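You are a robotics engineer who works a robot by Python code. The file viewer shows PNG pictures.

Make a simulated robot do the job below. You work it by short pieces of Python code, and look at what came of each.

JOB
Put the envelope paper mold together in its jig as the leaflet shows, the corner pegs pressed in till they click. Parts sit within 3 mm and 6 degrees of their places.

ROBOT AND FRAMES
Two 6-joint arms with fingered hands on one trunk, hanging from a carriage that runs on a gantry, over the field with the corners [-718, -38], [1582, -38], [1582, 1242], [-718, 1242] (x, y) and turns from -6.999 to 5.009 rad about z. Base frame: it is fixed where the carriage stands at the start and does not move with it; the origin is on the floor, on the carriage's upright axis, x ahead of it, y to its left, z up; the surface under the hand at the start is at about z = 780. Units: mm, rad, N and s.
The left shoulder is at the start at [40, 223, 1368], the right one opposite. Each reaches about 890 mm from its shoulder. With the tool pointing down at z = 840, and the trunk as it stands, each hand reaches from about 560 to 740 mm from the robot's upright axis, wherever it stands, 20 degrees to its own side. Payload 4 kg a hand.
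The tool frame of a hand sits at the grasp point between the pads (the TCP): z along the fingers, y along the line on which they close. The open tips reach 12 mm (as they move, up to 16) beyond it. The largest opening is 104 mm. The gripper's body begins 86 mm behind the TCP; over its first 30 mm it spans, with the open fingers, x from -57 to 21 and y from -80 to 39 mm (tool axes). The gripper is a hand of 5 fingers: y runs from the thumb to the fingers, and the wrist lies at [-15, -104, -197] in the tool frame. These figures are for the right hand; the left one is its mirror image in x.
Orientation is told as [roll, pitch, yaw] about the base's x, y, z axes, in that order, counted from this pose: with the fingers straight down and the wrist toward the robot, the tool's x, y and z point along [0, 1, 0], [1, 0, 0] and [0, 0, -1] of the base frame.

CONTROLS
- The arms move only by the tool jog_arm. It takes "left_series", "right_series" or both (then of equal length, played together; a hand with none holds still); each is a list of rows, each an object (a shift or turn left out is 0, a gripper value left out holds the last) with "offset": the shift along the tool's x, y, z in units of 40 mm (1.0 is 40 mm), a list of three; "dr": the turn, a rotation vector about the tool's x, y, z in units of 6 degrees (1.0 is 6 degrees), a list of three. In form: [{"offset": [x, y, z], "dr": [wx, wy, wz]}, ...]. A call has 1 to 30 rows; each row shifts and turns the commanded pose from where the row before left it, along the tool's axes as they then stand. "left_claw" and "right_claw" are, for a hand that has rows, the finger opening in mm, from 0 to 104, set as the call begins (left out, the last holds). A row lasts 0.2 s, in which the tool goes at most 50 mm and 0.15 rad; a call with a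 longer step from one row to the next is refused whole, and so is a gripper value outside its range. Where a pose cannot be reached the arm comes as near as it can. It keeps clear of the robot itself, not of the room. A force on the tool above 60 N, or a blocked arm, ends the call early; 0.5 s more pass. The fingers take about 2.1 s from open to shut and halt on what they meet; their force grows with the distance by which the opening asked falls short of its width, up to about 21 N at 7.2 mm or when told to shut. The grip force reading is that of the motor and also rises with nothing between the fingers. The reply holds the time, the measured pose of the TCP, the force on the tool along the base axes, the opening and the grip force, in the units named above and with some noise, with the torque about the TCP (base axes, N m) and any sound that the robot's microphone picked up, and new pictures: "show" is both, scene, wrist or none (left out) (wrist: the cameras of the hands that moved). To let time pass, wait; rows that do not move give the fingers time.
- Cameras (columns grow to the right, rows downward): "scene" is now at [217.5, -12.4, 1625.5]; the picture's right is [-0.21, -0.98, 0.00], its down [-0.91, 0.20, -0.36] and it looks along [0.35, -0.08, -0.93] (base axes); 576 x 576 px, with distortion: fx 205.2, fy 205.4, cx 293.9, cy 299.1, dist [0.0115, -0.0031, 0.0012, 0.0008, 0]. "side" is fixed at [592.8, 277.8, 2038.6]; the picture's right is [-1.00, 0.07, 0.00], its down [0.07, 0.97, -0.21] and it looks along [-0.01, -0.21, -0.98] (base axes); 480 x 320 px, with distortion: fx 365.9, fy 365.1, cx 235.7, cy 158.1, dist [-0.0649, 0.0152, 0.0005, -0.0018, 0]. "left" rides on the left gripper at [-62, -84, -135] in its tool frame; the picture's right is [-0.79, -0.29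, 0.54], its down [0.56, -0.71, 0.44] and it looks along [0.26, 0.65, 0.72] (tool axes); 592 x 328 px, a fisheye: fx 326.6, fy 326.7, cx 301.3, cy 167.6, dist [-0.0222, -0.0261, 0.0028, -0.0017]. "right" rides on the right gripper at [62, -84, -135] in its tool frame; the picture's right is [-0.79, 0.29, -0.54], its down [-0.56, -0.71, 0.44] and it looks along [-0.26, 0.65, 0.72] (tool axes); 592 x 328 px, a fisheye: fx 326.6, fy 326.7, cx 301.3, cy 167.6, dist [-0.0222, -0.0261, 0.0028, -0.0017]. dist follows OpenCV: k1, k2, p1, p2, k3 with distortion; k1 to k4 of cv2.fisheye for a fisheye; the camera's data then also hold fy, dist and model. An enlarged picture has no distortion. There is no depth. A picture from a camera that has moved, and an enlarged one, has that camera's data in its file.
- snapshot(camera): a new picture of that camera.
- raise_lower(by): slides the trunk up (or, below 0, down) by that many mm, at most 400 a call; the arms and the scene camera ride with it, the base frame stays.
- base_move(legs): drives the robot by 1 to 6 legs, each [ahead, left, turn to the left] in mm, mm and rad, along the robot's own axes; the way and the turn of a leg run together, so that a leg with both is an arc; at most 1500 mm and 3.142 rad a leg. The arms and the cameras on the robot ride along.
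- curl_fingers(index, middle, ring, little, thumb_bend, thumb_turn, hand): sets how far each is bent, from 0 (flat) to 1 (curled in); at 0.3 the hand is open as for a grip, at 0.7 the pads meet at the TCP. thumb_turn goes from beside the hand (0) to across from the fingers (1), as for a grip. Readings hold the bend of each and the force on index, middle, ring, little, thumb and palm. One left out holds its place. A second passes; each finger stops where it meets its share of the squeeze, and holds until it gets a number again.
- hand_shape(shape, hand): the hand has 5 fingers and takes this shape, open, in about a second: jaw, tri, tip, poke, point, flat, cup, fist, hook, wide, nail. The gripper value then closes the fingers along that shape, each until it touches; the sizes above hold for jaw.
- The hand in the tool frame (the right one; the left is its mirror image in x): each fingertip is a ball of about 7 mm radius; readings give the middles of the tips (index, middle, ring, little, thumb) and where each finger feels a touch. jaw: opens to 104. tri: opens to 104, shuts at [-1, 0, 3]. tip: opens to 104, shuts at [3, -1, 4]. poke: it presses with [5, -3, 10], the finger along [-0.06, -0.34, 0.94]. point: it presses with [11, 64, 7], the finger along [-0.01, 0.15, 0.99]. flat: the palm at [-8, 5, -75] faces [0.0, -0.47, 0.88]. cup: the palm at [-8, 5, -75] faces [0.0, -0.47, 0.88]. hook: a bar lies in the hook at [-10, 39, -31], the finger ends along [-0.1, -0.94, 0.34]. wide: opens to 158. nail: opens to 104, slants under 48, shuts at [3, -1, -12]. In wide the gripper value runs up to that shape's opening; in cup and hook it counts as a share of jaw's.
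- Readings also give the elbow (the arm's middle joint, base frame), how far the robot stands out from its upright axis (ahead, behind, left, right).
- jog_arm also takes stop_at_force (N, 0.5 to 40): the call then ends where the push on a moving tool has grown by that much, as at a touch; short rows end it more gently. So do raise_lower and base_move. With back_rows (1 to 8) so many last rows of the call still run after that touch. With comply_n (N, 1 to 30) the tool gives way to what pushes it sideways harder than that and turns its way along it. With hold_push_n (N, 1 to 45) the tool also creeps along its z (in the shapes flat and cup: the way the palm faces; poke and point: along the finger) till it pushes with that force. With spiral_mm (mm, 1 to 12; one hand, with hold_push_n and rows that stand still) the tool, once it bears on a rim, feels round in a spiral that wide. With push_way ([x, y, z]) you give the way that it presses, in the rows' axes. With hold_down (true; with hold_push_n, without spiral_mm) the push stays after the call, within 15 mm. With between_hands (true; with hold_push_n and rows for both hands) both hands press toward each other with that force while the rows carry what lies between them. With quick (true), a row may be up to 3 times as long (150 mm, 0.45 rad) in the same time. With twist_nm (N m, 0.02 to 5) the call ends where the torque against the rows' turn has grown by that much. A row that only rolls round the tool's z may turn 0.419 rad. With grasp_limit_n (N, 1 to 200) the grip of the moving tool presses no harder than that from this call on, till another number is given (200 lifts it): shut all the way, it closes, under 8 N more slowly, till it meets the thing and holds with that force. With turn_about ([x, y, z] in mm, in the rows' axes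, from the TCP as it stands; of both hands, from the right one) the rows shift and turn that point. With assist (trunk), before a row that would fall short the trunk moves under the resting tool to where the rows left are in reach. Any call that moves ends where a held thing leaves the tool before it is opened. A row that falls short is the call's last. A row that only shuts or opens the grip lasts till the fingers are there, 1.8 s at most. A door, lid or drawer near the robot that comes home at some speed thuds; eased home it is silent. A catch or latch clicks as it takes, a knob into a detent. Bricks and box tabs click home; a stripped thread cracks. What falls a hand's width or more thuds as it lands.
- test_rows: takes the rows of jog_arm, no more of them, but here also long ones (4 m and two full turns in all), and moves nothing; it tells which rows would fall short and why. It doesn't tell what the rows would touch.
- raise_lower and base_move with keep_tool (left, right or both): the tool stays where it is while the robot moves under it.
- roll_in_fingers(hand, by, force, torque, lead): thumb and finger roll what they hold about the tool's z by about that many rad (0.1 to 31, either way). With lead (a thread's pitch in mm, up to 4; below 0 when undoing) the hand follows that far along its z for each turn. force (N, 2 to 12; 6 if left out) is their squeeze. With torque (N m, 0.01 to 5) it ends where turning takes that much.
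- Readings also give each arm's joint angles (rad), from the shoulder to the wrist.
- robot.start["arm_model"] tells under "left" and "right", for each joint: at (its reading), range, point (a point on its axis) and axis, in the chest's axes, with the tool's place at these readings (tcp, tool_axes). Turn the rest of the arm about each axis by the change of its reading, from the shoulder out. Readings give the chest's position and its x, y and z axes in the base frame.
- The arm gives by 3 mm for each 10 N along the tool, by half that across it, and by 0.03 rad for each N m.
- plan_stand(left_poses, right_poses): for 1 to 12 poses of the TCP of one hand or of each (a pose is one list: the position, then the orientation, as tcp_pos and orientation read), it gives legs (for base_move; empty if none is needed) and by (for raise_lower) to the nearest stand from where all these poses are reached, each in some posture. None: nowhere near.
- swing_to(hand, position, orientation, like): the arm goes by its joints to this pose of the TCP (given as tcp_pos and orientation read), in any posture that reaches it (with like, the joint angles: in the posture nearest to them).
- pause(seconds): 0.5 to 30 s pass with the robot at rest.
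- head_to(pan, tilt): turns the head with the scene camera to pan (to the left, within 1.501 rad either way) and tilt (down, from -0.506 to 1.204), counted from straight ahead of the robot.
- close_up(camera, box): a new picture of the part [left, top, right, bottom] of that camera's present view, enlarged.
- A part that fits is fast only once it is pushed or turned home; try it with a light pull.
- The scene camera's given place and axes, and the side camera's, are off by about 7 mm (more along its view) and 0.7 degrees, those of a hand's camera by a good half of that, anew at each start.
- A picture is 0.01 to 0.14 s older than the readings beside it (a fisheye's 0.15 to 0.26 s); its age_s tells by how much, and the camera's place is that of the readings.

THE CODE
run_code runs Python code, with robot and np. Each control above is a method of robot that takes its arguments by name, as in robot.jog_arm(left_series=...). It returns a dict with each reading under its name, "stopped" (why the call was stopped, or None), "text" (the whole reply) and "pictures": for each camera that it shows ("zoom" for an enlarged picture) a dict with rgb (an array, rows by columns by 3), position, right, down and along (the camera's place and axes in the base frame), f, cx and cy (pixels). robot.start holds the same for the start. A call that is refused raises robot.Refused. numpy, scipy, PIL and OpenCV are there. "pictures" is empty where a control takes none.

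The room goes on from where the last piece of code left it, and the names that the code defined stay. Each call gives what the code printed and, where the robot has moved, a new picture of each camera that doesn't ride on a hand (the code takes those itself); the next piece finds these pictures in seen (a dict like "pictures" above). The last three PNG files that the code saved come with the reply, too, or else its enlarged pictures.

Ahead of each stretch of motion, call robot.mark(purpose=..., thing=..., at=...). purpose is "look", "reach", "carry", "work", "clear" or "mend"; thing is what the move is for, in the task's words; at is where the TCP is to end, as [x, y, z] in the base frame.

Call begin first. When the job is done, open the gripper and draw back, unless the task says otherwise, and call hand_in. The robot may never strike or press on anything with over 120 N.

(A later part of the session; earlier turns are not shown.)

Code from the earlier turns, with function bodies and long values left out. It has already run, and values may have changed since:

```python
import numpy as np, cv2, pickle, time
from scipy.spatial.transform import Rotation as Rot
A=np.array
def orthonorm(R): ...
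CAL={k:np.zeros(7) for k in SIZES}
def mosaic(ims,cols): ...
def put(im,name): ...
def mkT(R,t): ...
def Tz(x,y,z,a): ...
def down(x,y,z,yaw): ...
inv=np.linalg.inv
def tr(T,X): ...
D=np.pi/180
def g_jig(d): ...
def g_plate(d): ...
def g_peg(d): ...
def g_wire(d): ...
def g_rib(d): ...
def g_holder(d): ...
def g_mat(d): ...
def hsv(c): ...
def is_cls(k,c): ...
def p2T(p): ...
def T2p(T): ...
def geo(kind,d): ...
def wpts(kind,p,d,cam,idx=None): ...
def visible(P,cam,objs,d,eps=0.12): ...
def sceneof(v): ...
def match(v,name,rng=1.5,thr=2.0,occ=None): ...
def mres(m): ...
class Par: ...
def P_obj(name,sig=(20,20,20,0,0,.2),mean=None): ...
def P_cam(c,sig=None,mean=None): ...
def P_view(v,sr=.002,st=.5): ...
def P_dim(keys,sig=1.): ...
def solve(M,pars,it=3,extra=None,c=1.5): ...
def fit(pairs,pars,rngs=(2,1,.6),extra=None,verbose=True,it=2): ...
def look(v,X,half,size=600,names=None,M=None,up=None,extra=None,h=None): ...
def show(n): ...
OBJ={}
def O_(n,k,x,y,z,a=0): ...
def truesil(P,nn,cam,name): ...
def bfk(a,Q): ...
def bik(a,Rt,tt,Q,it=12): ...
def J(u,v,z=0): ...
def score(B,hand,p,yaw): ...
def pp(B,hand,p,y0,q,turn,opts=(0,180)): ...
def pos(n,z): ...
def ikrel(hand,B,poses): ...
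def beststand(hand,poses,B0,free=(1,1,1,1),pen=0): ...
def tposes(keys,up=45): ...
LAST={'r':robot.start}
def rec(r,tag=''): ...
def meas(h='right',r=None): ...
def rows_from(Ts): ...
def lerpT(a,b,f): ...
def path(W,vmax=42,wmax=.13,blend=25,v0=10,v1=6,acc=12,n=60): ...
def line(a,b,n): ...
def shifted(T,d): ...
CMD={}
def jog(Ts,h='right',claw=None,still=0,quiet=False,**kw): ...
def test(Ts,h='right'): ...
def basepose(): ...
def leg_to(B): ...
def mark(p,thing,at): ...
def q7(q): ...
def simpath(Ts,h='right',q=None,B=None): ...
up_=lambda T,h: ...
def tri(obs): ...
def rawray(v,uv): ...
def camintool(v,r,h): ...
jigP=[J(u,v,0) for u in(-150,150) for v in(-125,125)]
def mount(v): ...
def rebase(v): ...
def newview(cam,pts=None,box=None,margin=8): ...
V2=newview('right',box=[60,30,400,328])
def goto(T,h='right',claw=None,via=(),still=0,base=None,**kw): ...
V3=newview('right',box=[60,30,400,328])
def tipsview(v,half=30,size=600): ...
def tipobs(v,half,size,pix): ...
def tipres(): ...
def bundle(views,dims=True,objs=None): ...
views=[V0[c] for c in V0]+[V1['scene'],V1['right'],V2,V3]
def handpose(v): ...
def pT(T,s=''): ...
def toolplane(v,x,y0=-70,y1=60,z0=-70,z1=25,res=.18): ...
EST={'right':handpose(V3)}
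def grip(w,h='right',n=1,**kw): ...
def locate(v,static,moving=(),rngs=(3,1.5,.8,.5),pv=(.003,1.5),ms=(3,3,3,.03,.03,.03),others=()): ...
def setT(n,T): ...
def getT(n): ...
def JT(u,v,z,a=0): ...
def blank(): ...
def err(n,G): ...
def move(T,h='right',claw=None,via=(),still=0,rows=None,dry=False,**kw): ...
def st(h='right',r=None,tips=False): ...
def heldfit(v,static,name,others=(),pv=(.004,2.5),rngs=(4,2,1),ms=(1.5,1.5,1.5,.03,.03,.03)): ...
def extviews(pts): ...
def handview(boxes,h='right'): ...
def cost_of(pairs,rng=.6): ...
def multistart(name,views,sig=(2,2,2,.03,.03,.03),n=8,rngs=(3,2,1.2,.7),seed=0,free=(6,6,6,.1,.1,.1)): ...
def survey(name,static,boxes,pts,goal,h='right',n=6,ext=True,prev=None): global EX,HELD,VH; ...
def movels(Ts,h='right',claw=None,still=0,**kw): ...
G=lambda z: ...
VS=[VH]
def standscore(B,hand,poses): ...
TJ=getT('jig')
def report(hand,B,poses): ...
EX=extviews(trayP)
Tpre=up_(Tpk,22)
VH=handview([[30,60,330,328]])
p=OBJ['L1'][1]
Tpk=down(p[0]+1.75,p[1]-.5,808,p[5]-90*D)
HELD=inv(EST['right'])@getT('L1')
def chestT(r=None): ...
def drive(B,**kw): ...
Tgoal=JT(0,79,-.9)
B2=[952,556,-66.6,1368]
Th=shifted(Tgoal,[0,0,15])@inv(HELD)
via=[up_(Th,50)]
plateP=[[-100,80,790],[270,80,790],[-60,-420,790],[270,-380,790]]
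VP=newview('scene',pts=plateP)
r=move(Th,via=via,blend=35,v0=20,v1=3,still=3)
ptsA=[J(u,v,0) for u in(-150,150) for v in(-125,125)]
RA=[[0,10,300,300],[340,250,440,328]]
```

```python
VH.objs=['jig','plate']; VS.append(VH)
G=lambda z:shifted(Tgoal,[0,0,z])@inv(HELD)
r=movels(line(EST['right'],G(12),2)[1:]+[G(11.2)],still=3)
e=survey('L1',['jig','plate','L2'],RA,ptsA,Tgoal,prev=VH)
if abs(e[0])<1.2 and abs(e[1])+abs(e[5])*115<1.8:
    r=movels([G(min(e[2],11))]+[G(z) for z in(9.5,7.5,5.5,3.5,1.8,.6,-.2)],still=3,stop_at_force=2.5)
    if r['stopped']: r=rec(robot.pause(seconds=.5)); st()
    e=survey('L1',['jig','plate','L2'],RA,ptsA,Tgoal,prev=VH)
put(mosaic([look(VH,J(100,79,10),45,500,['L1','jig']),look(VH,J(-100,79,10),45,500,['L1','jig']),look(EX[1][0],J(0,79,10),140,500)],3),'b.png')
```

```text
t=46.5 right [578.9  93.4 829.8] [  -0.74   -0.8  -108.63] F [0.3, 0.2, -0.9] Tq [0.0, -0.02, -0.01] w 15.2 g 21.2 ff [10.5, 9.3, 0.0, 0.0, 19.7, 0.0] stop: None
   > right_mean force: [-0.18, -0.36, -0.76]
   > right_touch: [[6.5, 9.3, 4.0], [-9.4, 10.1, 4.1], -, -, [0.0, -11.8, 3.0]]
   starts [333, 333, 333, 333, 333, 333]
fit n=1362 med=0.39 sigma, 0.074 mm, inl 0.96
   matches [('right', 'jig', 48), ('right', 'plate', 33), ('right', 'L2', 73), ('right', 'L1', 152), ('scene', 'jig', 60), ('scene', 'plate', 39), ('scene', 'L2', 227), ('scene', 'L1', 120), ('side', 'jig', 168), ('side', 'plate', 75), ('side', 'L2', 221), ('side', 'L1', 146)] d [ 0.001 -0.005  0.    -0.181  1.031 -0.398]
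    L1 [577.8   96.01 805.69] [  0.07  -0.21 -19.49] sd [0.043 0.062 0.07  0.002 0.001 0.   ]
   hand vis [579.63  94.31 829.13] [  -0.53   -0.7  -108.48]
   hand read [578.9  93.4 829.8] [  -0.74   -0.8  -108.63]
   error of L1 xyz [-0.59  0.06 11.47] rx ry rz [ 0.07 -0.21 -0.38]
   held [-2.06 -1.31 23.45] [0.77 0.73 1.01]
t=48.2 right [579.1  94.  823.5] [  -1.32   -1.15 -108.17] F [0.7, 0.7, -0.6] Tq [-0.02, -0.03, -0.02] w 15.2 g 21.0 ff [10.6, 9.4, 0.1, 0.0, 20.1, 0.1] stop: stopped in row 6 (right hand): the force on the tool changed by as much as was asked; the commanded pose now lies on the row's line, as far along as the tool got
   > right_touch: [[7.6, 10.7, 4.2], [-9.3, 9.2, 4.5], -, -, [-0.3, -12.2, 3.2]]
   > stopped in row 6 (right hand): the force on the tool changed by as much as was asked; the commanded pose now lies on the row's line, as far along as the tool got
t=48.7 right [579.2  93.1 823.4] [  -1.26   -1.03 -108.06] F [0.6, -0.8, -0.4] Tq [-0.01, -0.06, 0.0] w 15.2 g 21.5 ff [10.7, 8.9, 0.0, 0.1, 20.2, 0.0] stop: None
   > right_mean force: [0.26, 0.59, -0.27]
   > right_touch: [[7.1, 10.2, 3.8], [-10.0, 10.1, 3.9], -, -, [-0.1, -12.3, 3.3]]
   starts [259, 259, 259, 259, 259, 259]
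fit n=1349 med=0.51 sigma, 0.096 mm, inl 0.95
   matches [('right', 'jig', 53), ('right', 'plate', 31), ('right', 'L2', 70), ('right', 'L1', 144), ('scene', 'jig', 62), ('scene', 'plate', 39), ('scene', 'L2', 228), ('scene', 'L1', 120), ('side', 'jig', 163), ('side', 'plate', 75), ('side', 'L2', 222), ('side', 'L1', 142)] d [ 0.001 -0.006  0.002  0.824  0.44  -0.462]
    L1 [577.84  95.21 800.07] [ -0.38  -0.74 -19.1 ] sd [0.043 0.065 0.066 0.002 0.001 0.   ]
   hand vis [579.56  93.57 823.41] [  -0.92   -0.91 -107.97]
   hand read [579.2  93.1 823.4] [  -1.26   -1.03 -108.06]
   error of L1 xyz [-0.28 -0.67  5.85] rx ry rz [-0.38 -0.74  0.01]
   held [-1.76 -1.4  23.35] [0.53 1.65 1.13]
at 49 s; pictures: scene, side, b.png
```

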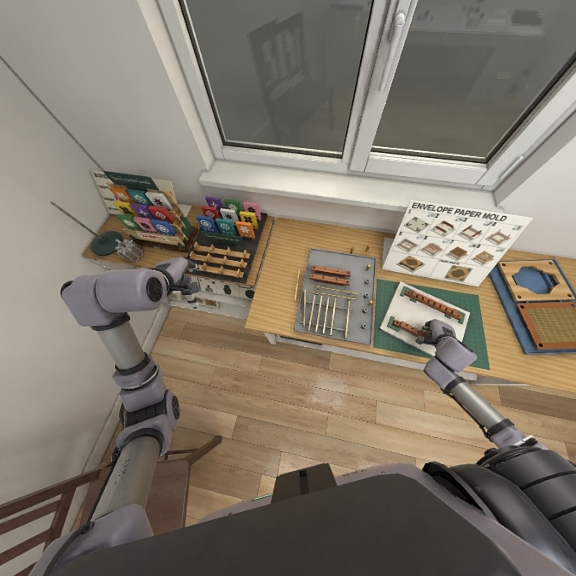

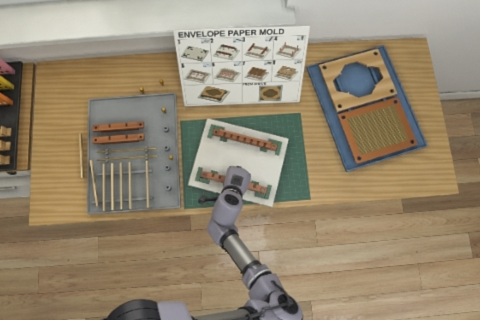

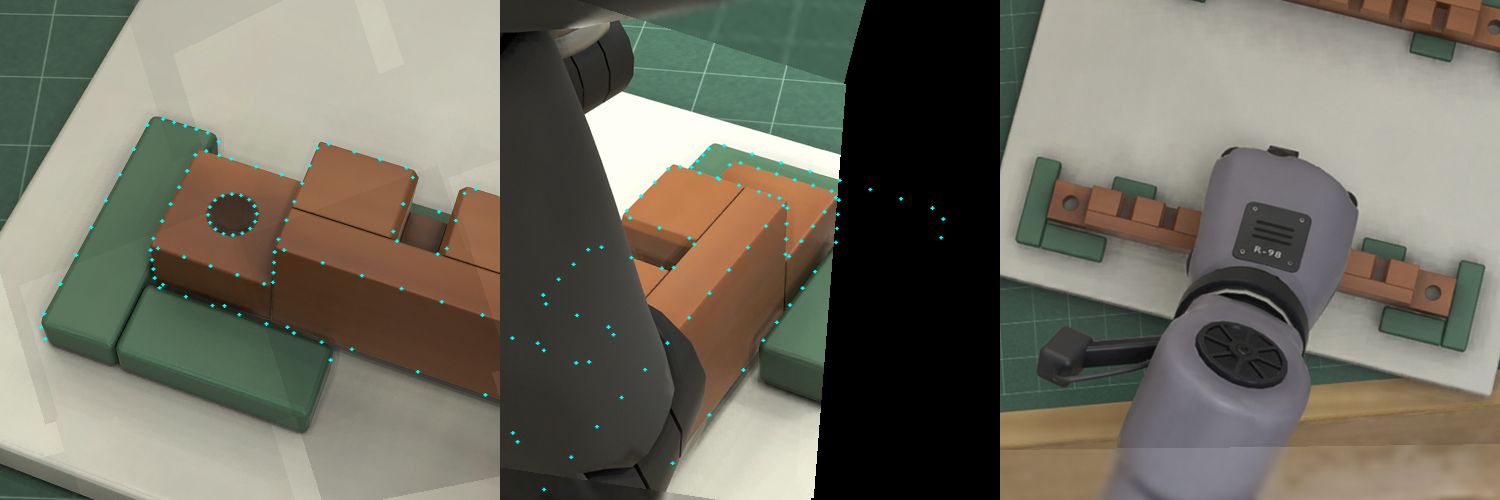

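```python
E=EST['right']; dv=TJ[:3,1]; du=TJ[:3,0]
Ts=[shifted(E,dv*.9+du*.2+[0,0,.2])]+[shifted(E,dv*.9+du*.2+[0,0,-z]) for z in(1.2,3,4.6,5.6,6.2)]
r=movels(Ts,still=3,stop_at_force=4)
if r['stopped']: r=rec(robot.pause(seconds=.5)); st()
e=survey('L1',['jig','plate','L2'],RA,ptsA,Tgoal,prev=VH)
put(mosaic([look(VH,J(100,79,10),45,500,['L1','jig']),look(VH,J(-100,79,10),45,500,['L1','jig']),look(EX[1][0],J(0,79,10),140,500)],3),'b.png')
```

```text
t=50.1 right [579.7  93.  821.4] [  -1.2    -1.03 -108.17] F [-0.8, 1.2, 0.0] Tq [0.05, -0.03, 0.0] w 15.1 g 21.3 ff [10.8, 9.3, 0.0, 0.0, 20.6, 0.0] stop: stopped in row 5 (right hand): the force on the tool changed by as much as was asked; the commanded pose now lies on the row's line, as far along as the tool got
   > right_touch: [[6.8, 9.9, 4.3], [-10.0, 9.8, 3.8], -, -, [-0.4, -12.5, 3.3]]
   > stopped in row 5 (right hand): the force on the tool changed by as much as was asked; the commanded pose now lies on the row's line, as far along as the tool got
t=50.6 right [579.6  93.  821.4] [  -1.26   -1.09 -108.12] F [-0.6, 0.9, 1.2] Tq [-0.02, 0.0, -0.01] w 15.1 g 21.4 ff [10.9, 9.3, 0.1, 0.0, 20.4, 0.0] stop: None
   > right_mean force: [-0.55, 0.99, 0.9]
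   > right_touch: [[6.3, 10.2, 4.3], [-9.5, 9.6, 3.9], -, -, [0.2, -12.1, 2.9]]
   starts [320, 320, 320, 320, 320, 320]
fit n=1351 med=0.40 sigma, 0.076 mm, inl 0.96
   matches [('right', 'jig', 57), ('right', 'plate', 29), ('right', 'L2', 70), ('right', 'L1', 143), ('scene', 'jig', 60), ('scene', 'plate', 40), ('scene', 'L2', 227), ('scene', 'L1', 119), ('side', 'jig', 171), ('side', 'plate', 75), ('side', 'L2', 222), ('side', 'L1', 138)] d [ 0.002 -0.006  0.002  0.978  0.258 -0.78 ]
    L1 [578.69  94.84 798.53] [ -0.62  -1.95 -19.23] sd [0.038 0.063 0.063 0.002 0.001 0.   ]
   hand vis [579.99  93.37 821.88] [  -0.94   -1.   -107.99]
   hand read [579.6  93.  821.4] [  -1.26   -1.09 -108.12]
   error of L1 xyz [ 0.64 -0.75  4.31] rx ry rz [-0.62 -1.95 -0.12]
   held [-1.31 -1.41 23.36] [0.38 2.88 1.26]
at 51 s; pictures: scene, side, b.png
```

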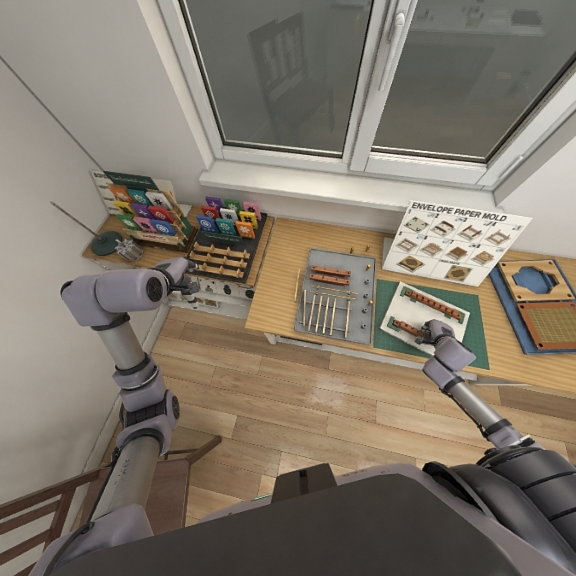

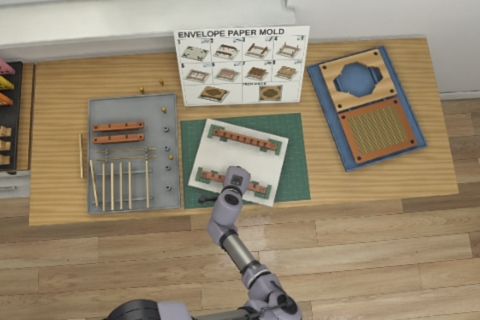

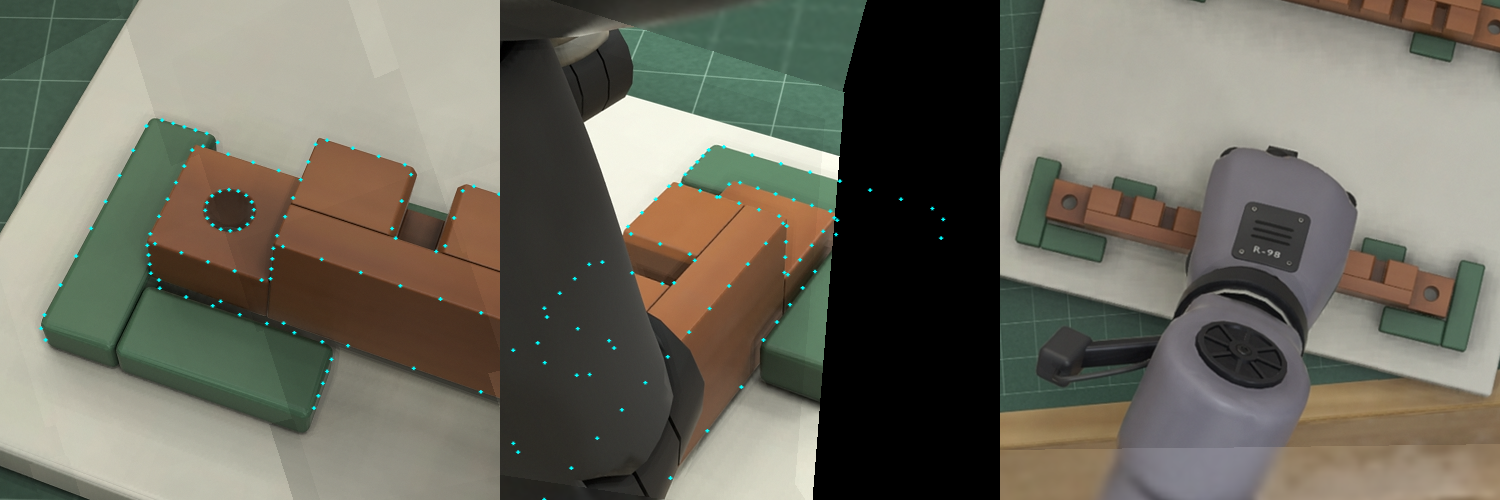

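```python
E=EST['right']; o=dv*1.3-du*1.0
Ts=[shifted(E,o*.6+[0,0,.2]),shifted(E,o+[0,0,.2])]+[shifted(E,o+[0,0,-z]) for z in(.8,2,3.2,4.2,4.6)]
r=movels(Ts,still=3,stop_at_force=5)
if r['stopped']: r=rec(robot.pause(seconds=.5)); st()
e=survey('L1',['jig','plate','L2'],RA,ptsA,Tgoal,prev=VH)
put(mosaic([look(VH,J(100,79,10),45,500,['L1','jig']),look(VH,J(-100,79,10),45,500,['L1','jig']),look(EX[1][0],J(0,79,10),140,500)],3),'b.png')
```

```text
t=52.8 right [578.7  95.6 818.4] [  -1.26   -1.09 -108.12] F [0.3, -0.1, 1.2] Tq [-0.02, 0.01, 0.01] w 15.3 g 21.7 ff [10.6, 9.9, 0.1, 0.1, 20.2, 0.0] stop: None
   > right_mean force: [-0.1, -0.71, 1.17]
   > right_touch: [[6.7, 10.1, 3.5], [-10.1, 10.1, 4.4], -, -, [0.2, -11.7, 3.1]]
   starts [315, 314, 314, 314, 314, 314]
fit n=1339 med=0.38 sigma, 0.072 mm, inl 0.96
   matches [('right', 'jig', 48), ('right', 'plate', 26), ('right', 'L2', 68), ('right', 'L1', 139), ('scene', 'jig', 68), ('scene', 'plate', 40), ('scene', 'L2', 227), ('scene', 'L1', 113), ('side', 'jig', 173), ('side', 'plate', 75), ('side', 'L2', 223), ('side', 'L1', 139)] d [ 0.002 -0.004  0.001 -0.454 -0.534  0.211]
    L1 [578.03  96.54 794.65] [ -0.14  -0.07 -19.06] sd [0.044 0.064 0.063 0.002 0.001 0.   ]
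   hand vis [579.87  94.76 817.87] [  -1.02   -1.04 -107.98]
   hand read [578.7  95.6 818.4] [  -1.26   -1.09 -108.12]
   error of L1 xyz [-0.54  0.64  0.43] rx ry rz [-0.14 -0.07  0.05]
   held [-1.89 -1.55 23.24] [0.91 1.08 1.07]
at 53 s; pictures: scene, side, b.png
```

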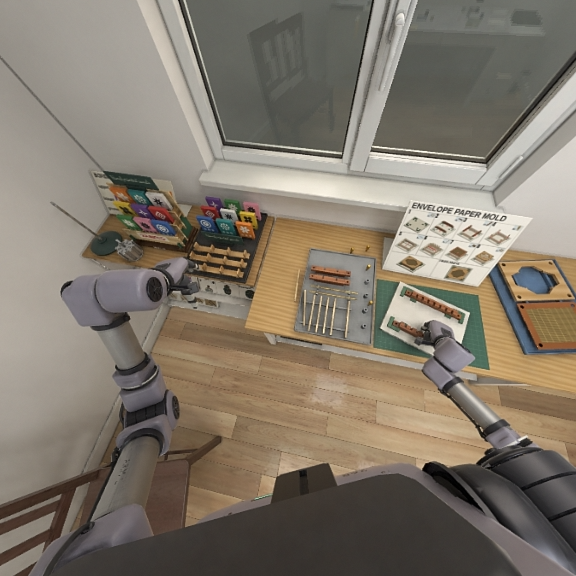

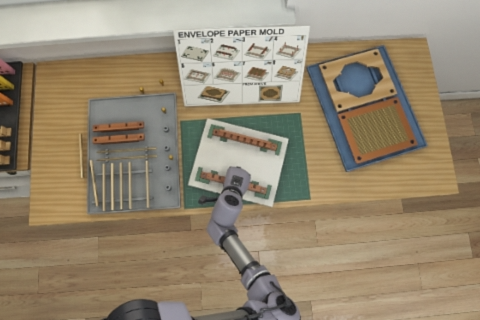

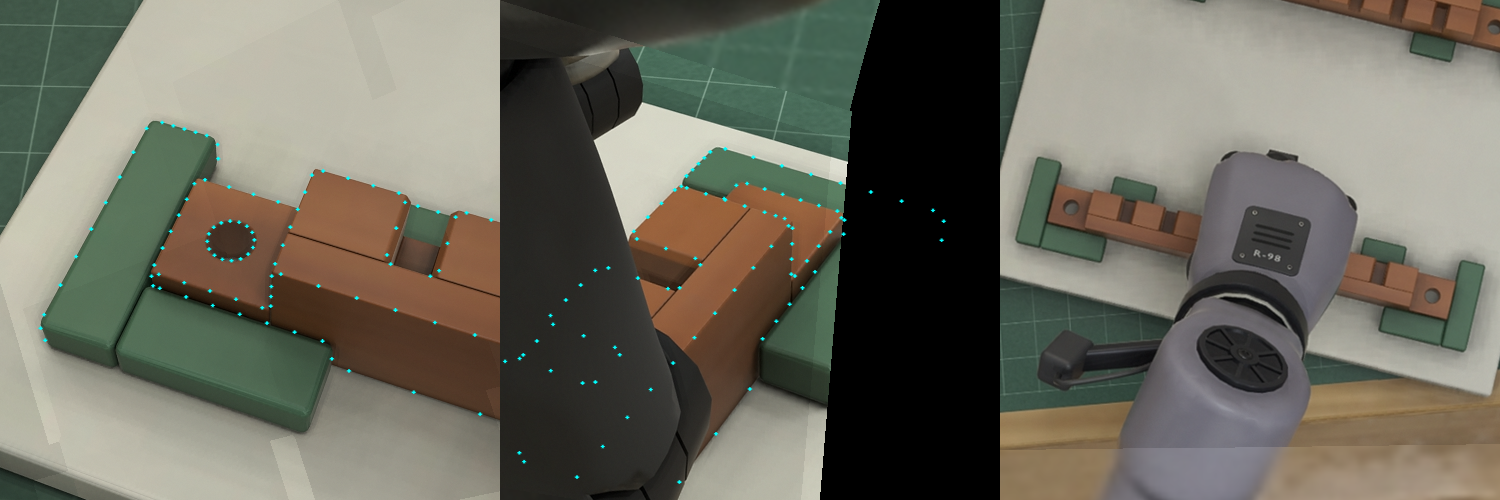

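```python
VH.objs=['jig','plate','L2']; VS.append(VH)
p=OBJ['S2'][1]
Tpk=down(p[0]+1.5,p[1]-.5,809.2,p[5]-90*D); Tpre=up_(Tpk,22)
mark('clear','second long rail',up_(EST['right'],60))
r=grip(30)
E=EST['right']; via=[up_(E,62),up_(Tpre,45)]
if move(Tpre,via=via,dry=True,blend=35):
    mark('reach','first short rail',Tpk)
    r=move(Tpre,via=via,blend=35,v1=4,still=3)
    VH=handview([[0,60,330,328]]); M=locate(VH,['S1','S2','W2'],rngs=(4,2,1,.5),pv=(.003,2)); VH.objs=['S1','S2','W1','W2']; VS.append(VH)
    EX=extviews(ptsA)
    for w,pw in EX: fit([(w,k) for k in('jig','plate')],P_view(w,*pw),rngs=(3,2,1),verbose=False); w.objs=['jig','plate','mat','L1','L2']
    for n,g in(('L1',JT(0,79,0)),('L2',JT(0,-79,0,180))): fit([(w,n) for w,_ in EX],P_obj(n,(1,1,1,.01,.01,.01))); err(n,g)
    O_('L1o','long',942.76,-179.29,786.38,-.21*D); O_('L2o','long',942.47,-224.26,786.51,-.22*D)
    orig=[n for n in OBJ if n not in('L1','L2')]
    for v in views: v.objs=orig
    V3.prior=(.005,3); VS[1].objs=['S1','S2']; VP.objs=['jig','plate','mat','L2']
    put(mosaic([look(VH,tr(handpose(VH),[40,0,20]),70,500,['S1','S2']),look(EX[0][0],J(0,0,10),160,500)],2),'b.png')
    views2=[v for v in views if v is not V2]+VS+[VP]+[w for w,_ in EX]
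    M=bundle(views2)
    for c in CAL: print(c,CAL[c])
    for v in views2:
        if v.cam=='right': print(v.d)
    for n in('S1','S2','jig','plate','mat','L1','L2'): show(n)
    print(tipres())
```

```text
t=54.3 right [580.3  94.1 817.1] [  -1.26   -1.09 -108.12] F [-0.7, 0.1, 0.5] Tq [-0.03, -0.04, 0.0] w 31.1 g 0.1 ff [0.0, 0.0, 0.0, 0.0, 0.1, 0.0] stop: None
   > right_mean force: [-0.21, 0.08, 1.0]
   tips [[6.8, 22.7, 3.5], [-10.2, 22.3, 3.9], [-25.9, -7.0, -55.8], [-42.0, -10.5, -61.2], [0.2, -23.0, 2.4]] chest [958.2, 563.0, 1368.4]
sim ok True min margin 0.32 min sv 0.170 max step 0.28 end [ 0.53 -0.08  0.87 -0.44 -0.84  0.63] sv end 0.28
17 rows: every row is in reach
t=58.4 right [ 968.5 -134.9  830.7] [  0.    -0.06 -90.53] F [-0.1, 0.2, 0.8] Tq [0.0, 0.04, 0.01] w 31.1 g 0.1 ff [0.0, 0.1, 0.0, 0.0, 0.1, 0.0] stop: None
   > right_mean force: [-0.22, 0.1, 0.02]
fit n=192 med=0.82 sigma, 0.050 mm, inl 0.98
   matches [('right', 'S1', 72), ('right', 'S2', 89), ('right', 'W2', 31)] d [-0.    -0.002 -0.     0.952 -0.936  1.362]
   hand vis [ 968.15 -136.57  830.45] [  0.08   0.02 -90.49]
   hand read [ 968.5 -134.9  830.7] [  0.    -0.06 -90.53]
fit n=426 med=0.40 sigma, 0.095 mm, inl 0.96
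   error of L1 xyz [-0.69  0.46 -0.75] rx ry rz [ 0.2   0.   -0.01]
fit n=451 med=0.34 sigma, 0.087 mm, inl 0.97
   error of L2 xyz [ 0.22 -0.28 -0.7 ] rx ry rz [-0.28 -0.06 -0.09]
fit n=14768 med=0.37 sigma, 0.070 mm, inl 0.95
right0 0.0018 +- 0.0009; right1 -0.0074 +- 0.0009; right2 -0.0057 +- 0.0010; right3 0.0996 +- 0.3438; right4 -1.4652 +- 0.3289; right5 -2.4253 +- 0.5259; right6 0.0008 +- 0.0003; 
scene [ 0.017 -0.013  0.005  1.408  4.029 -6.54  -0.001]
side [-0.001  0.01   0.006 -0.955  0.698 -6.33  -0.   ]
left [ 0.    -0.002  0.003 -0.339  0.006  3.616  0.002]
right [ 0.002 -0.007 -0.006  0.1   -1.465 -2.425  0.001]
[-0.001  0.001 -0.001  0.414  0.025 -0.568]
[-0.     0.002 -0.001 -0.518  0.043 -1.137]
[ 0.     0.003 -0.    -0.449 -0.09   1.043]
[-0.    -0.001 -0.001  0.697 -0.223  0.082]
[ 0.002 -0.     0.    -0.787  0.943  1.765]
[ 0.001 -0.002  0.    -0.436 -0.211 -0.672]
[-0.    -0.002  0.    -0.087 -0.823  0.264]
[ 0.     0.     0.001  0.539 -0.189  0.308]
S1    [967.54 -88.61 786.24] [ 0.    0.   -0.05]
S2    [ 967.51 -133.7   786.12] [ 0.    0.   -0.03]
jig   [551.5   20.78 795.04] [  0.     0.   -18.96]
plate [551.5   20.82 793.84] [  0.     0.   -18.97]
mat   [532.5   11.75 778.93] [ 0.    0.   -0.05]
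L1    [576.78  96.26 794.32] [  0.2    0.   -18.97]
L2    [525.82 -53.53 794.33] [ -0.28  -0.06 160.96]
[ 0.43   0.996 -0.142  1.379  0.424 -0.971 -0.271 -0.613]
at 58 s; pictures: scene, side, b.png
```

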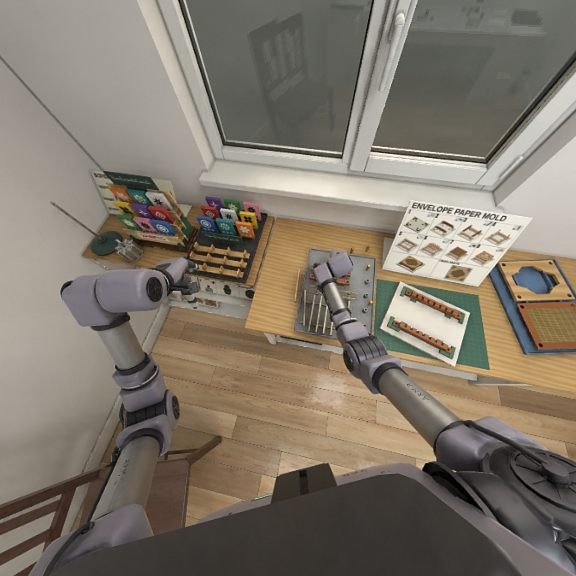

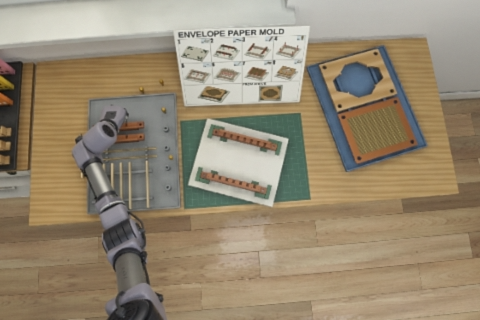

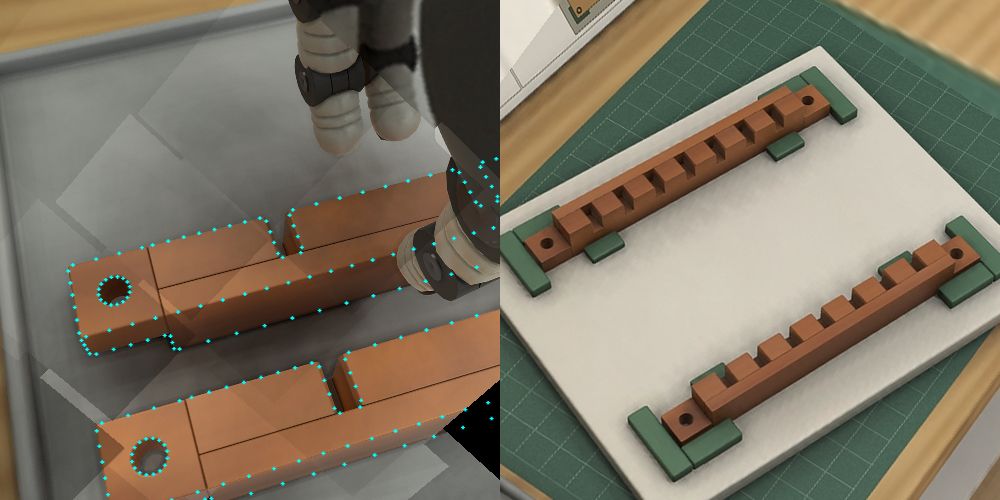

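```python
TJ=getT('jig'); dv=TJ[:3,1]; du=TJ[:3,0]
EST['right']=handpose(VH); p=OBJ['S2'][1]
Tpk=down(p[0]+1.5,p[1]-.6,p[2]+22.8,p[5]-90*D)
r=move(Tpk,claw=26.5,vmax=6,stop_at_force=4)
assert r['stopped'] is None
r=grip(0)
HELD=inv(EST['right'])@getT('S2')
def hole(n,e): return tr(getT(n),[e*104,0,13])
def shortgoal(side):
    a=hole('L1',side); b=hole('L2',-side); c=(a+b)/2; d=(a-b)*-side
    return Tz(c[0],c[1],OBJ['L1'][1][2],np.arctan2(d[1],d[0]))
Tgoal=shortgoal(-1); print(T2p(inv(TJ)@Tgoal))
def GS(x,y,h,tilt=0): return Tgoal@mkT(Rot.from_rotvec([0,tilt*D,0]).as_matrix(),[x,y,h])@inv(HELD)
Th=GS(-1.2,1.2,23,2)
E=EST['right']; via=[up_(E,68),up_(Th,38)]
if move(Th,via=via,dry=True,blend=35):
    mark('carry','first short rail',GS(0,0,0))
    r=move(Th,via=via,blend=35,v0=6,v1=3,still=3)
    RS=[[0,10,300,328],[340,250,440,328]]
    e=survey('S2',['jig','plate','L1','L2'],RS,ptsA,Tgoal)
    put(mosaic([look(VH,J(-104,70,20),45,500,['S2','L1']),look(EX[0][0],J(-104,0,20),110,500,['S2']),look(EX[1][0],J(-104,0,20),110,500,['S2'])],3),'b.png')
```

```text
t=59.8 right [ 969.6 -132.9  809.4] [ -0.17  -0.06 -90.01] F [1.0, -0.1, 0.2] Tq [0.01, 0.01, -0.02] w 26.4 g 0.1 ff [0.1, 0.0, 0.0, 0.0, 0.0, 0.0] stop: None
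t=61.1 right [ 969.6 -132.5  809.2] [ -0.17  -0.06 -90.01] F [0.0, 0.1, -0.4] Tq [0.0, 0.04, 0.0] w 16.4 g 20.6 ff [10.1, 9.9, 0.0, 0.0, 20.0, 0.0] stop: None
   > right_mean force: [-0.06, -0.29, -0.12]
   > right_touch: [[6.5, 11.9, 3.6], [-10.1, 10.7, 4.2], -, -, [-0.2, -9.6, 2.9]]
   tips [[7.7, 16.3, 5.1], [-10.4, 16.7, 4.4], [-26.2, -7.6, -61.0], [-41.9, -8.4, -65.9], [0.3, -14.6, 3.7]] chest [958.2, 563.1, 1368.4]
[-104.37     0.521   -0.72     0.       0.       1.574]
sim ok True min margin 0.32 min sv 0.145 max step 0.36 end [-0.2   1.11  0.93  2.03 -1.14 -1.8 ] sv end 0.15
20 rows: every row is in reach
t=65.8 right [454.   58.2 840. ] [ -2.01  -0.06 -18.62] F [1.4, -0.5, 1.3] Tq [0.03, -0.02, 0.01] w 16.4 g 21.1 ff [11.7, 9.0, 0.0, 0.0, 20.7, 0.0] stop: None
   > right_mean force: [0.19, -0.52, 0.58]
   > right_touch: [[7.7, 10.6, 2.7], [-10.2, 11.3, 4.1], -, -, [0.1, -10.7, 3.2]]
   starts [108, 104, 103, 101, 92, 79]
fit n=1463 med=0.37 sigma, 0.077 mm, inl 0.94
   matches [('right', 'jig', 72), ('right', 'plate', 27), ('right', 'L1', 132), ('right', 'L2', 12), ('right', 'S2', 28), ('scene', 'jig', 61), ('scene', 'plate', 40), ('scene', 'L1', 213), ('scene', 'L2', 200), ('scene', 'S2', 85), ('side', 'jig', 147), ('side', 'plate', 63), ('side', 'L1', 175), ('side', 'L2', 175), ('side', 'S2', 33)] d [ 0.001 -0.004  0.001 -0.644  0.854 -1.052]
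    S2 [452.2   56.99 816.3 ] [ 0.82  0.75 72.21] sd [0.154 0.089 0.08  0.006 0.001 0.001]
   hand vis [452.78  59.51 839.68] [ -1.82   0.02 -18.55]
   hand read [454.   58.2 840. ] [ -2.01  -0.06 -18.62]
   error of S2 xyz [ 1.47  1.3  21.99] rx ry rz [0.82 0.75 1.  ]
   held [-1.83  0.26 23.45] [ 0.78  1.06 -0.77]
at 66 s; pictures: scene, side, b.png
```

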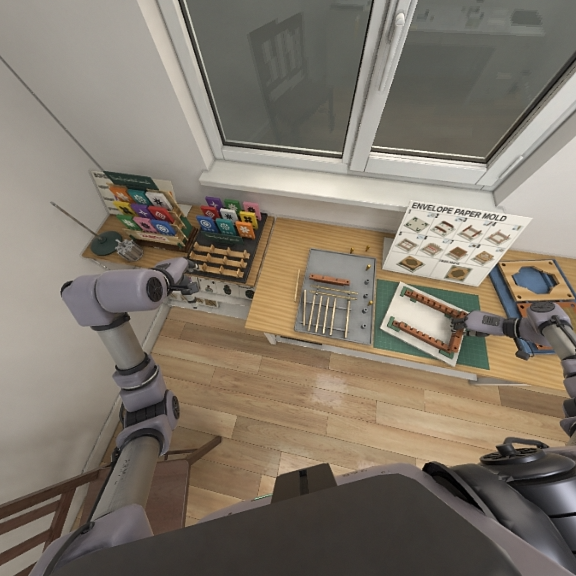

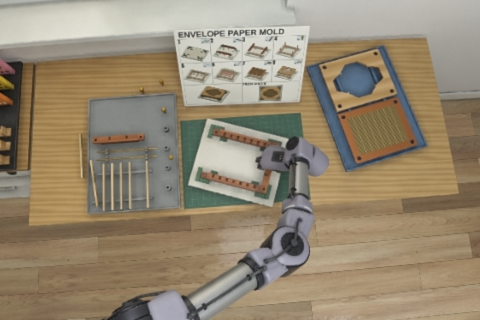

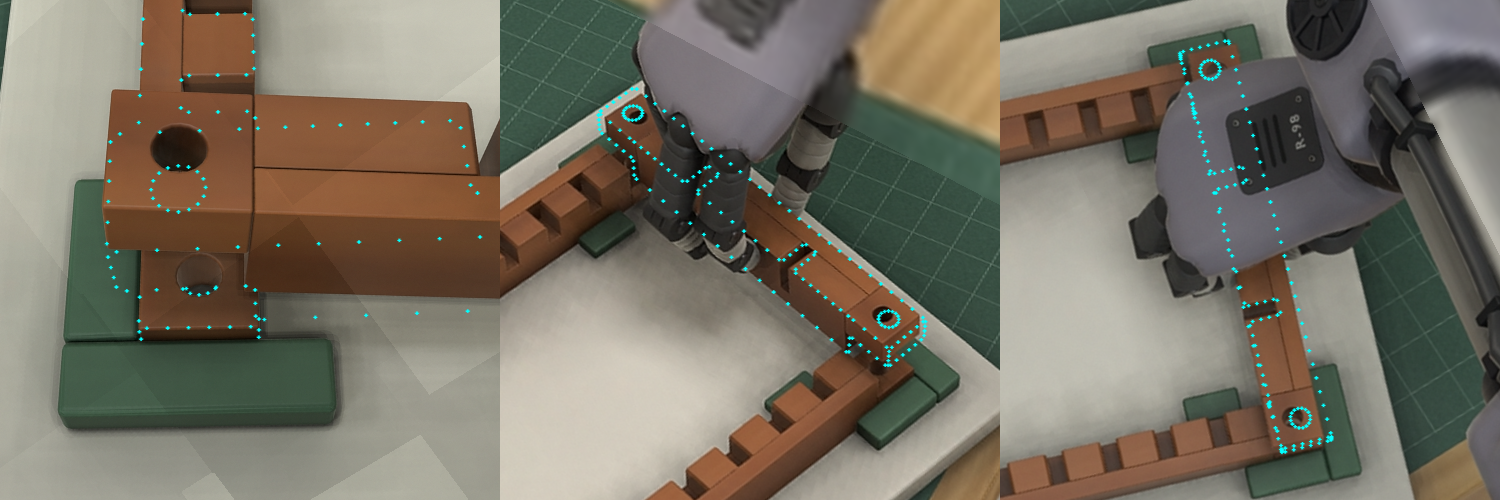

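```python
def rays(v,X,half,size,pts):
    look(v,X,half,size); return [look.ray(*q) for q in pts]
a1=rays(VH,J(-104,70,20),45,500,[(179,148)]); b=rays(EX[0][0],J(-104,0,20),110,500,[(385,315),(133,113)]); c=rays(EX[1][0],J(-104,0,20),110,500,[(296,417),(211,69)])
h1=tri([a1[0],b[0],c[0]]); h2=tri([b[1],c[1]]); print(tr(inv(Tgoal),[h1,h2]))
x=(h1-h2)/np.linalg.norm(h1-h2); y=np.cross([0,0,1],x); y/=np.linalg.norm(y); z=np.cross(x,y)
setT('S2',mkT(np.c_[x,y,z],h1-79*x-26*z))
multistart('S2',[VH]+[w for w,_ in EX],n=8,sig=(.5,.5,.5,.03,.02,.01))
M=locate(VH,['jig','plate','L1','L2'],['S2'],rngs=(1,.6,.4),others=EX); e=err('S2',Tgoal)
HELD=inv(handpose(VH))@getT('S2'); print(HELD.round(3))
put(mosaic([look(VH,J(-104,70,20),45,500,['S2','L1']),look(EX[0][0],J(-104,0,20),110,500,['S2']),look(EX[1][0],J(-104,0,20),110,500,['S2'])],3),'b.png')
```

```text
[[ 80.898  -0.296  52.776]
 [-77.38    0.166  47.911]]
   starts [291, 291, 291, 290, 289, 205, 179, 176]
fit n=1703 med=0.40 sigma, 0.078 mm, inl 0.96
   matches [('right', 'jig', 72), ('right', 'plate', 27), ('right', 'L1', 145), ('right', 'L2', 11), ('right', 'S2', 122), ('scene', 'jig', 61), ('scene', 'plate', 40), ('scene', 'L1', 216), ('scene', 'L2', 202), ('scene', 'S2', 137), ('side', 'jig', 147), ('side', 'plate', 63), ('side', 'L1', 176), ('side', 'L2', 175), ('side', 'S2', 109)] d [ 0.001 -0.003  0.001 -0.794  0.847 -0.998]
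    S2 [452.91  58.51 816.61] [ 0.75 -3.4  69.87] sd [0.067 0.039 0.053 0.003 0.001 0.   ]
   hand vis [452.83  59.53 839.62] [ -1.85   0.   -18.55]
   hand read [454.   58.2 840. ] [ -2.01  -0.06 -18.62]
   error of S2 xyz [ 3.14  1.12 22.29] rx ry rz [ 0.75 -3.4  -1.35]
[[ 0.995  0.027 -0.092 -0.201]
 [ 0.028 -1.     0.011  0.398]
 [-0.091 -0.014 -0.996 23.032]
 [ 0.     0.     0.     1.   ]]
at 66 s; pictures: b.png
```

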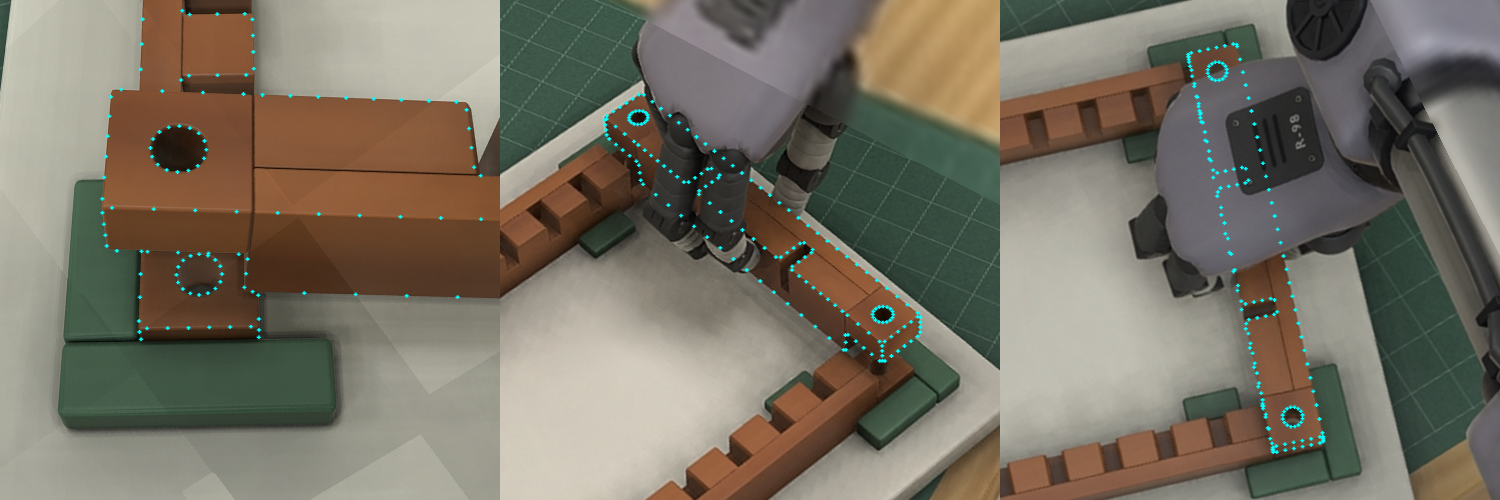

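```python
HELD=mkT(np.diag([1,-1,-1.]),[-1.5,.4,23])@mkT(Rot.from_rotvec([0,-1.5*D,0]).as_matrix(),[0,0,0])
E=EST['right']=handpose(VH); gx_,gy_=Tgoal[:3,0],Tgoal[:3,1]
o=-3.0*gx_+1.2*gy_
r=movels([shifted(E,[0,0,3.5]),shifted(E,o*.6+[0,0,4]),shifted(E,o+[0,0,2.5])],still=3)
e=survey('S2',['jig','plate','L1','L2'],RS,ptsA,Tgoal,n=12,prev=VH)
put(mosaic([look(VH,J(-104,70,20),45,500,['S2','L1']),look(EX[0][0],J(-104,0,20),110,500,['S2']),look(EX[1][0],J(-104,0,20),110,500,['S2'])],3),'b.png')
```

```text
t=67.1 right [451.3  55.5 841.6] [ -2.06  -0.06 -18.62] F [0.5, -0.6, 0.0] Tq [-0.02, -0.01, 0.0] w 16.3 g 20.9 ff [11.2, 9.5, 0.1, 0.0, 20.6, 0.0] stop: None
   > right_mean force: [-0.14, -0.06, -0.63]
   > right_touch: [[7.5, 10.8, 2.5], [-10.3, 10.3, 3.4], -, -, [0.1, -11.0, 3.1]]
   starts [304, 304, 304, 304, 304, 303, 303, 303, 303, 303, 141, 87]
fit n=1734 med=0.42 sigma, 0.078 mm, inl 0.96
   matches [('right', 'jig', 83), ('right', 'plate', 25), ('right', 'L1', 171), ('right', 'L2', 13), ('right', 'S2', 125), ('scene', 'jig', 64), ('scene', 'plate', 38), ('scene', 'L1', 217), ('scene', 'L2', 201), ('scene', 'S2', 139), ('side', 'jig', 144), ('side', 'plate', 63), ('side', 'L1', 171), ('side', 'L2', 171), ('side', 'S2', 109)] d [-0.001 -0.002 -0.     0.701  0.188  0.663]
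    S2 [450.87  52.22 818.31] [ 0.4   1.51 69.89] sd [0.063 0.037 0.05  0.002 0.001 0.   ]
   hand vis [451.39  54.81 841.23] [ -2.01   0.05 -18.57]
   hand read [451.3  55.5 841.6] [ -2.06  -0.06 -18.62]
   error of S2 xyz [-3.48  1.02 24.  ] rx ry rz [ 0.4   1.51 -1.33]
   held [-1.82  0.35 22.99] [0.4  0.5  1.53]
at 67 s; pictures: scene, side, b.png
```

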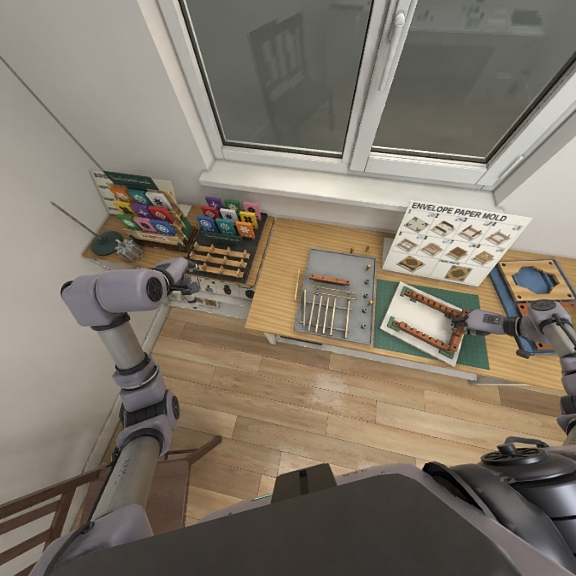

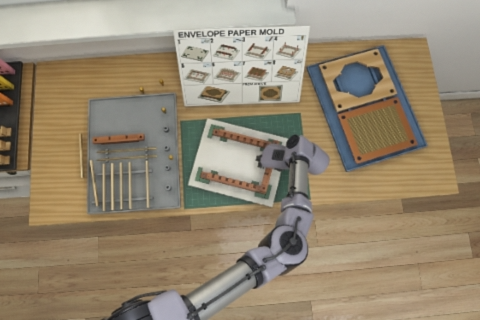

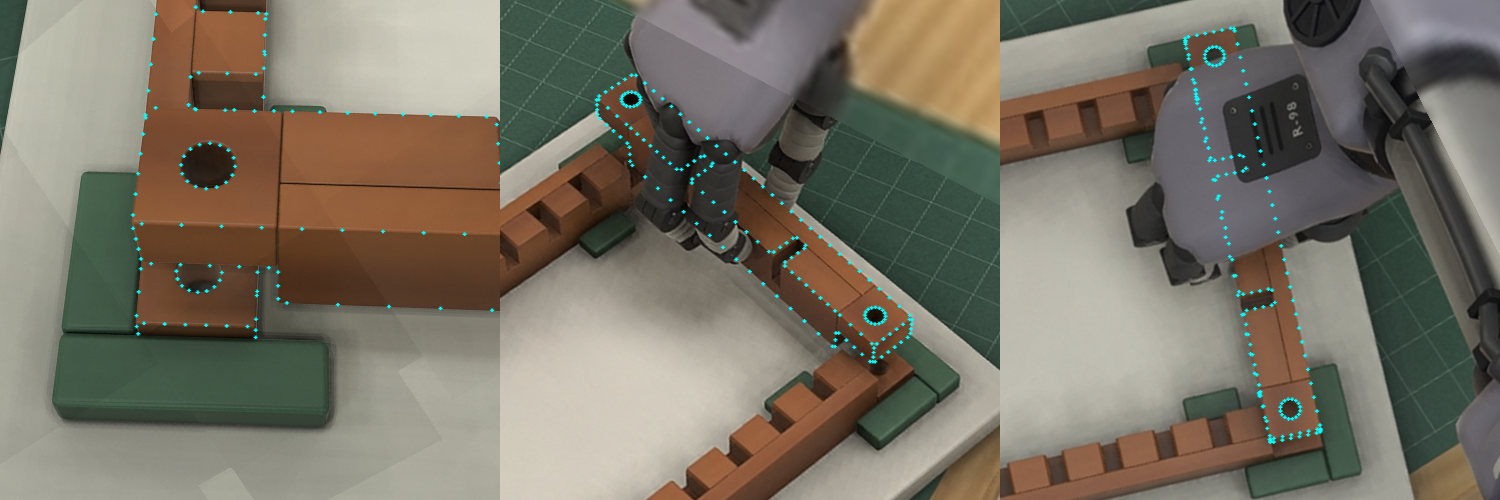

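```python
Ts=line(EST['right'],GS(-2,2,20,2.6),2)[1:]+[GS(-2,2,17,2.6),GS(-2,2,15,2.6),GS(-2,2,14,2.6)]
r=movels(Ts,still=3,stop_at_force=3)
if r['stopped']: r=rec(robot.pause(seconds=.5)); st()
e=survey('S2',['jig','plate','L1','L2'],RS,ptsA,Tgoal,n=8,prev=VH)
put(mosaic([look(VH,J(-104,70,20),45,500,['S2','L1']),look(EX[0][0],J(-104,0,20),110,500)],3),'b.png')
```

```text
t=68.9 right [450.1  56.1 832.1] [ -3.67  -0.17 -17.25] F [0.3, 0.6, -1.6] Tq [-0.02, 0.03, 0.01] w 16.3 g 20.9 ff [11.1, 9.4, 0.0, 0.0, 20.6, 0.0] stop: None
   > right_mean force: [-0.06, 0.01, -0.54]
   > right_touch: [[6.9, 10.9, 2.9], [-9.6, 11.1, 4.0], -, -, [0.9, -11.3, 3.7]]
   starts [309, 308, 308, 308, 308, 308, 308, 308]
fit n=1679 med=0.43 sigma, 0.084 mm, inl 0.96
   matches [('right', 'jig', 69), ('right', 'plate', 21), ('right', 'L1', 128), ('right', 'L2', 10), ('right', 'S2', 125), ('scene', 'jig', 62), ('scene', 'plate', 37), ('scene', 'L1', 209), ('scene', 'L2', 201), ('scene', 'S2', 138), ('side', 'jig', 152), ('side', 'plate', 64), ('side', 'L1', 172), ('side', 'L2', 176), ('side', 'S2', 115)] d [ 0.001 -0.004  0.001  0.032  0.516 -0.155]
    S2 [449.14  53.53 808.81] [ 0.23  2.9  71.31] sd [0.066 0.037 0.053 0.002 0.001 0.   ]
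   hand vis [449.73  56.66 831.6 ] [ -3.42  -0.09 -17.15]
   hand read [450.1  56.1 832.1] [ -3.67  -0.17 -17.25]
   error of S2 xyz [-2.79  3.09 14.49] rx ry rz [0.23 2.9  0.1 ]
   held [-1.79  0.32 22.94] [0.41 0.53 1.52]
at 69 s; pictures: scene, side, b.png
```

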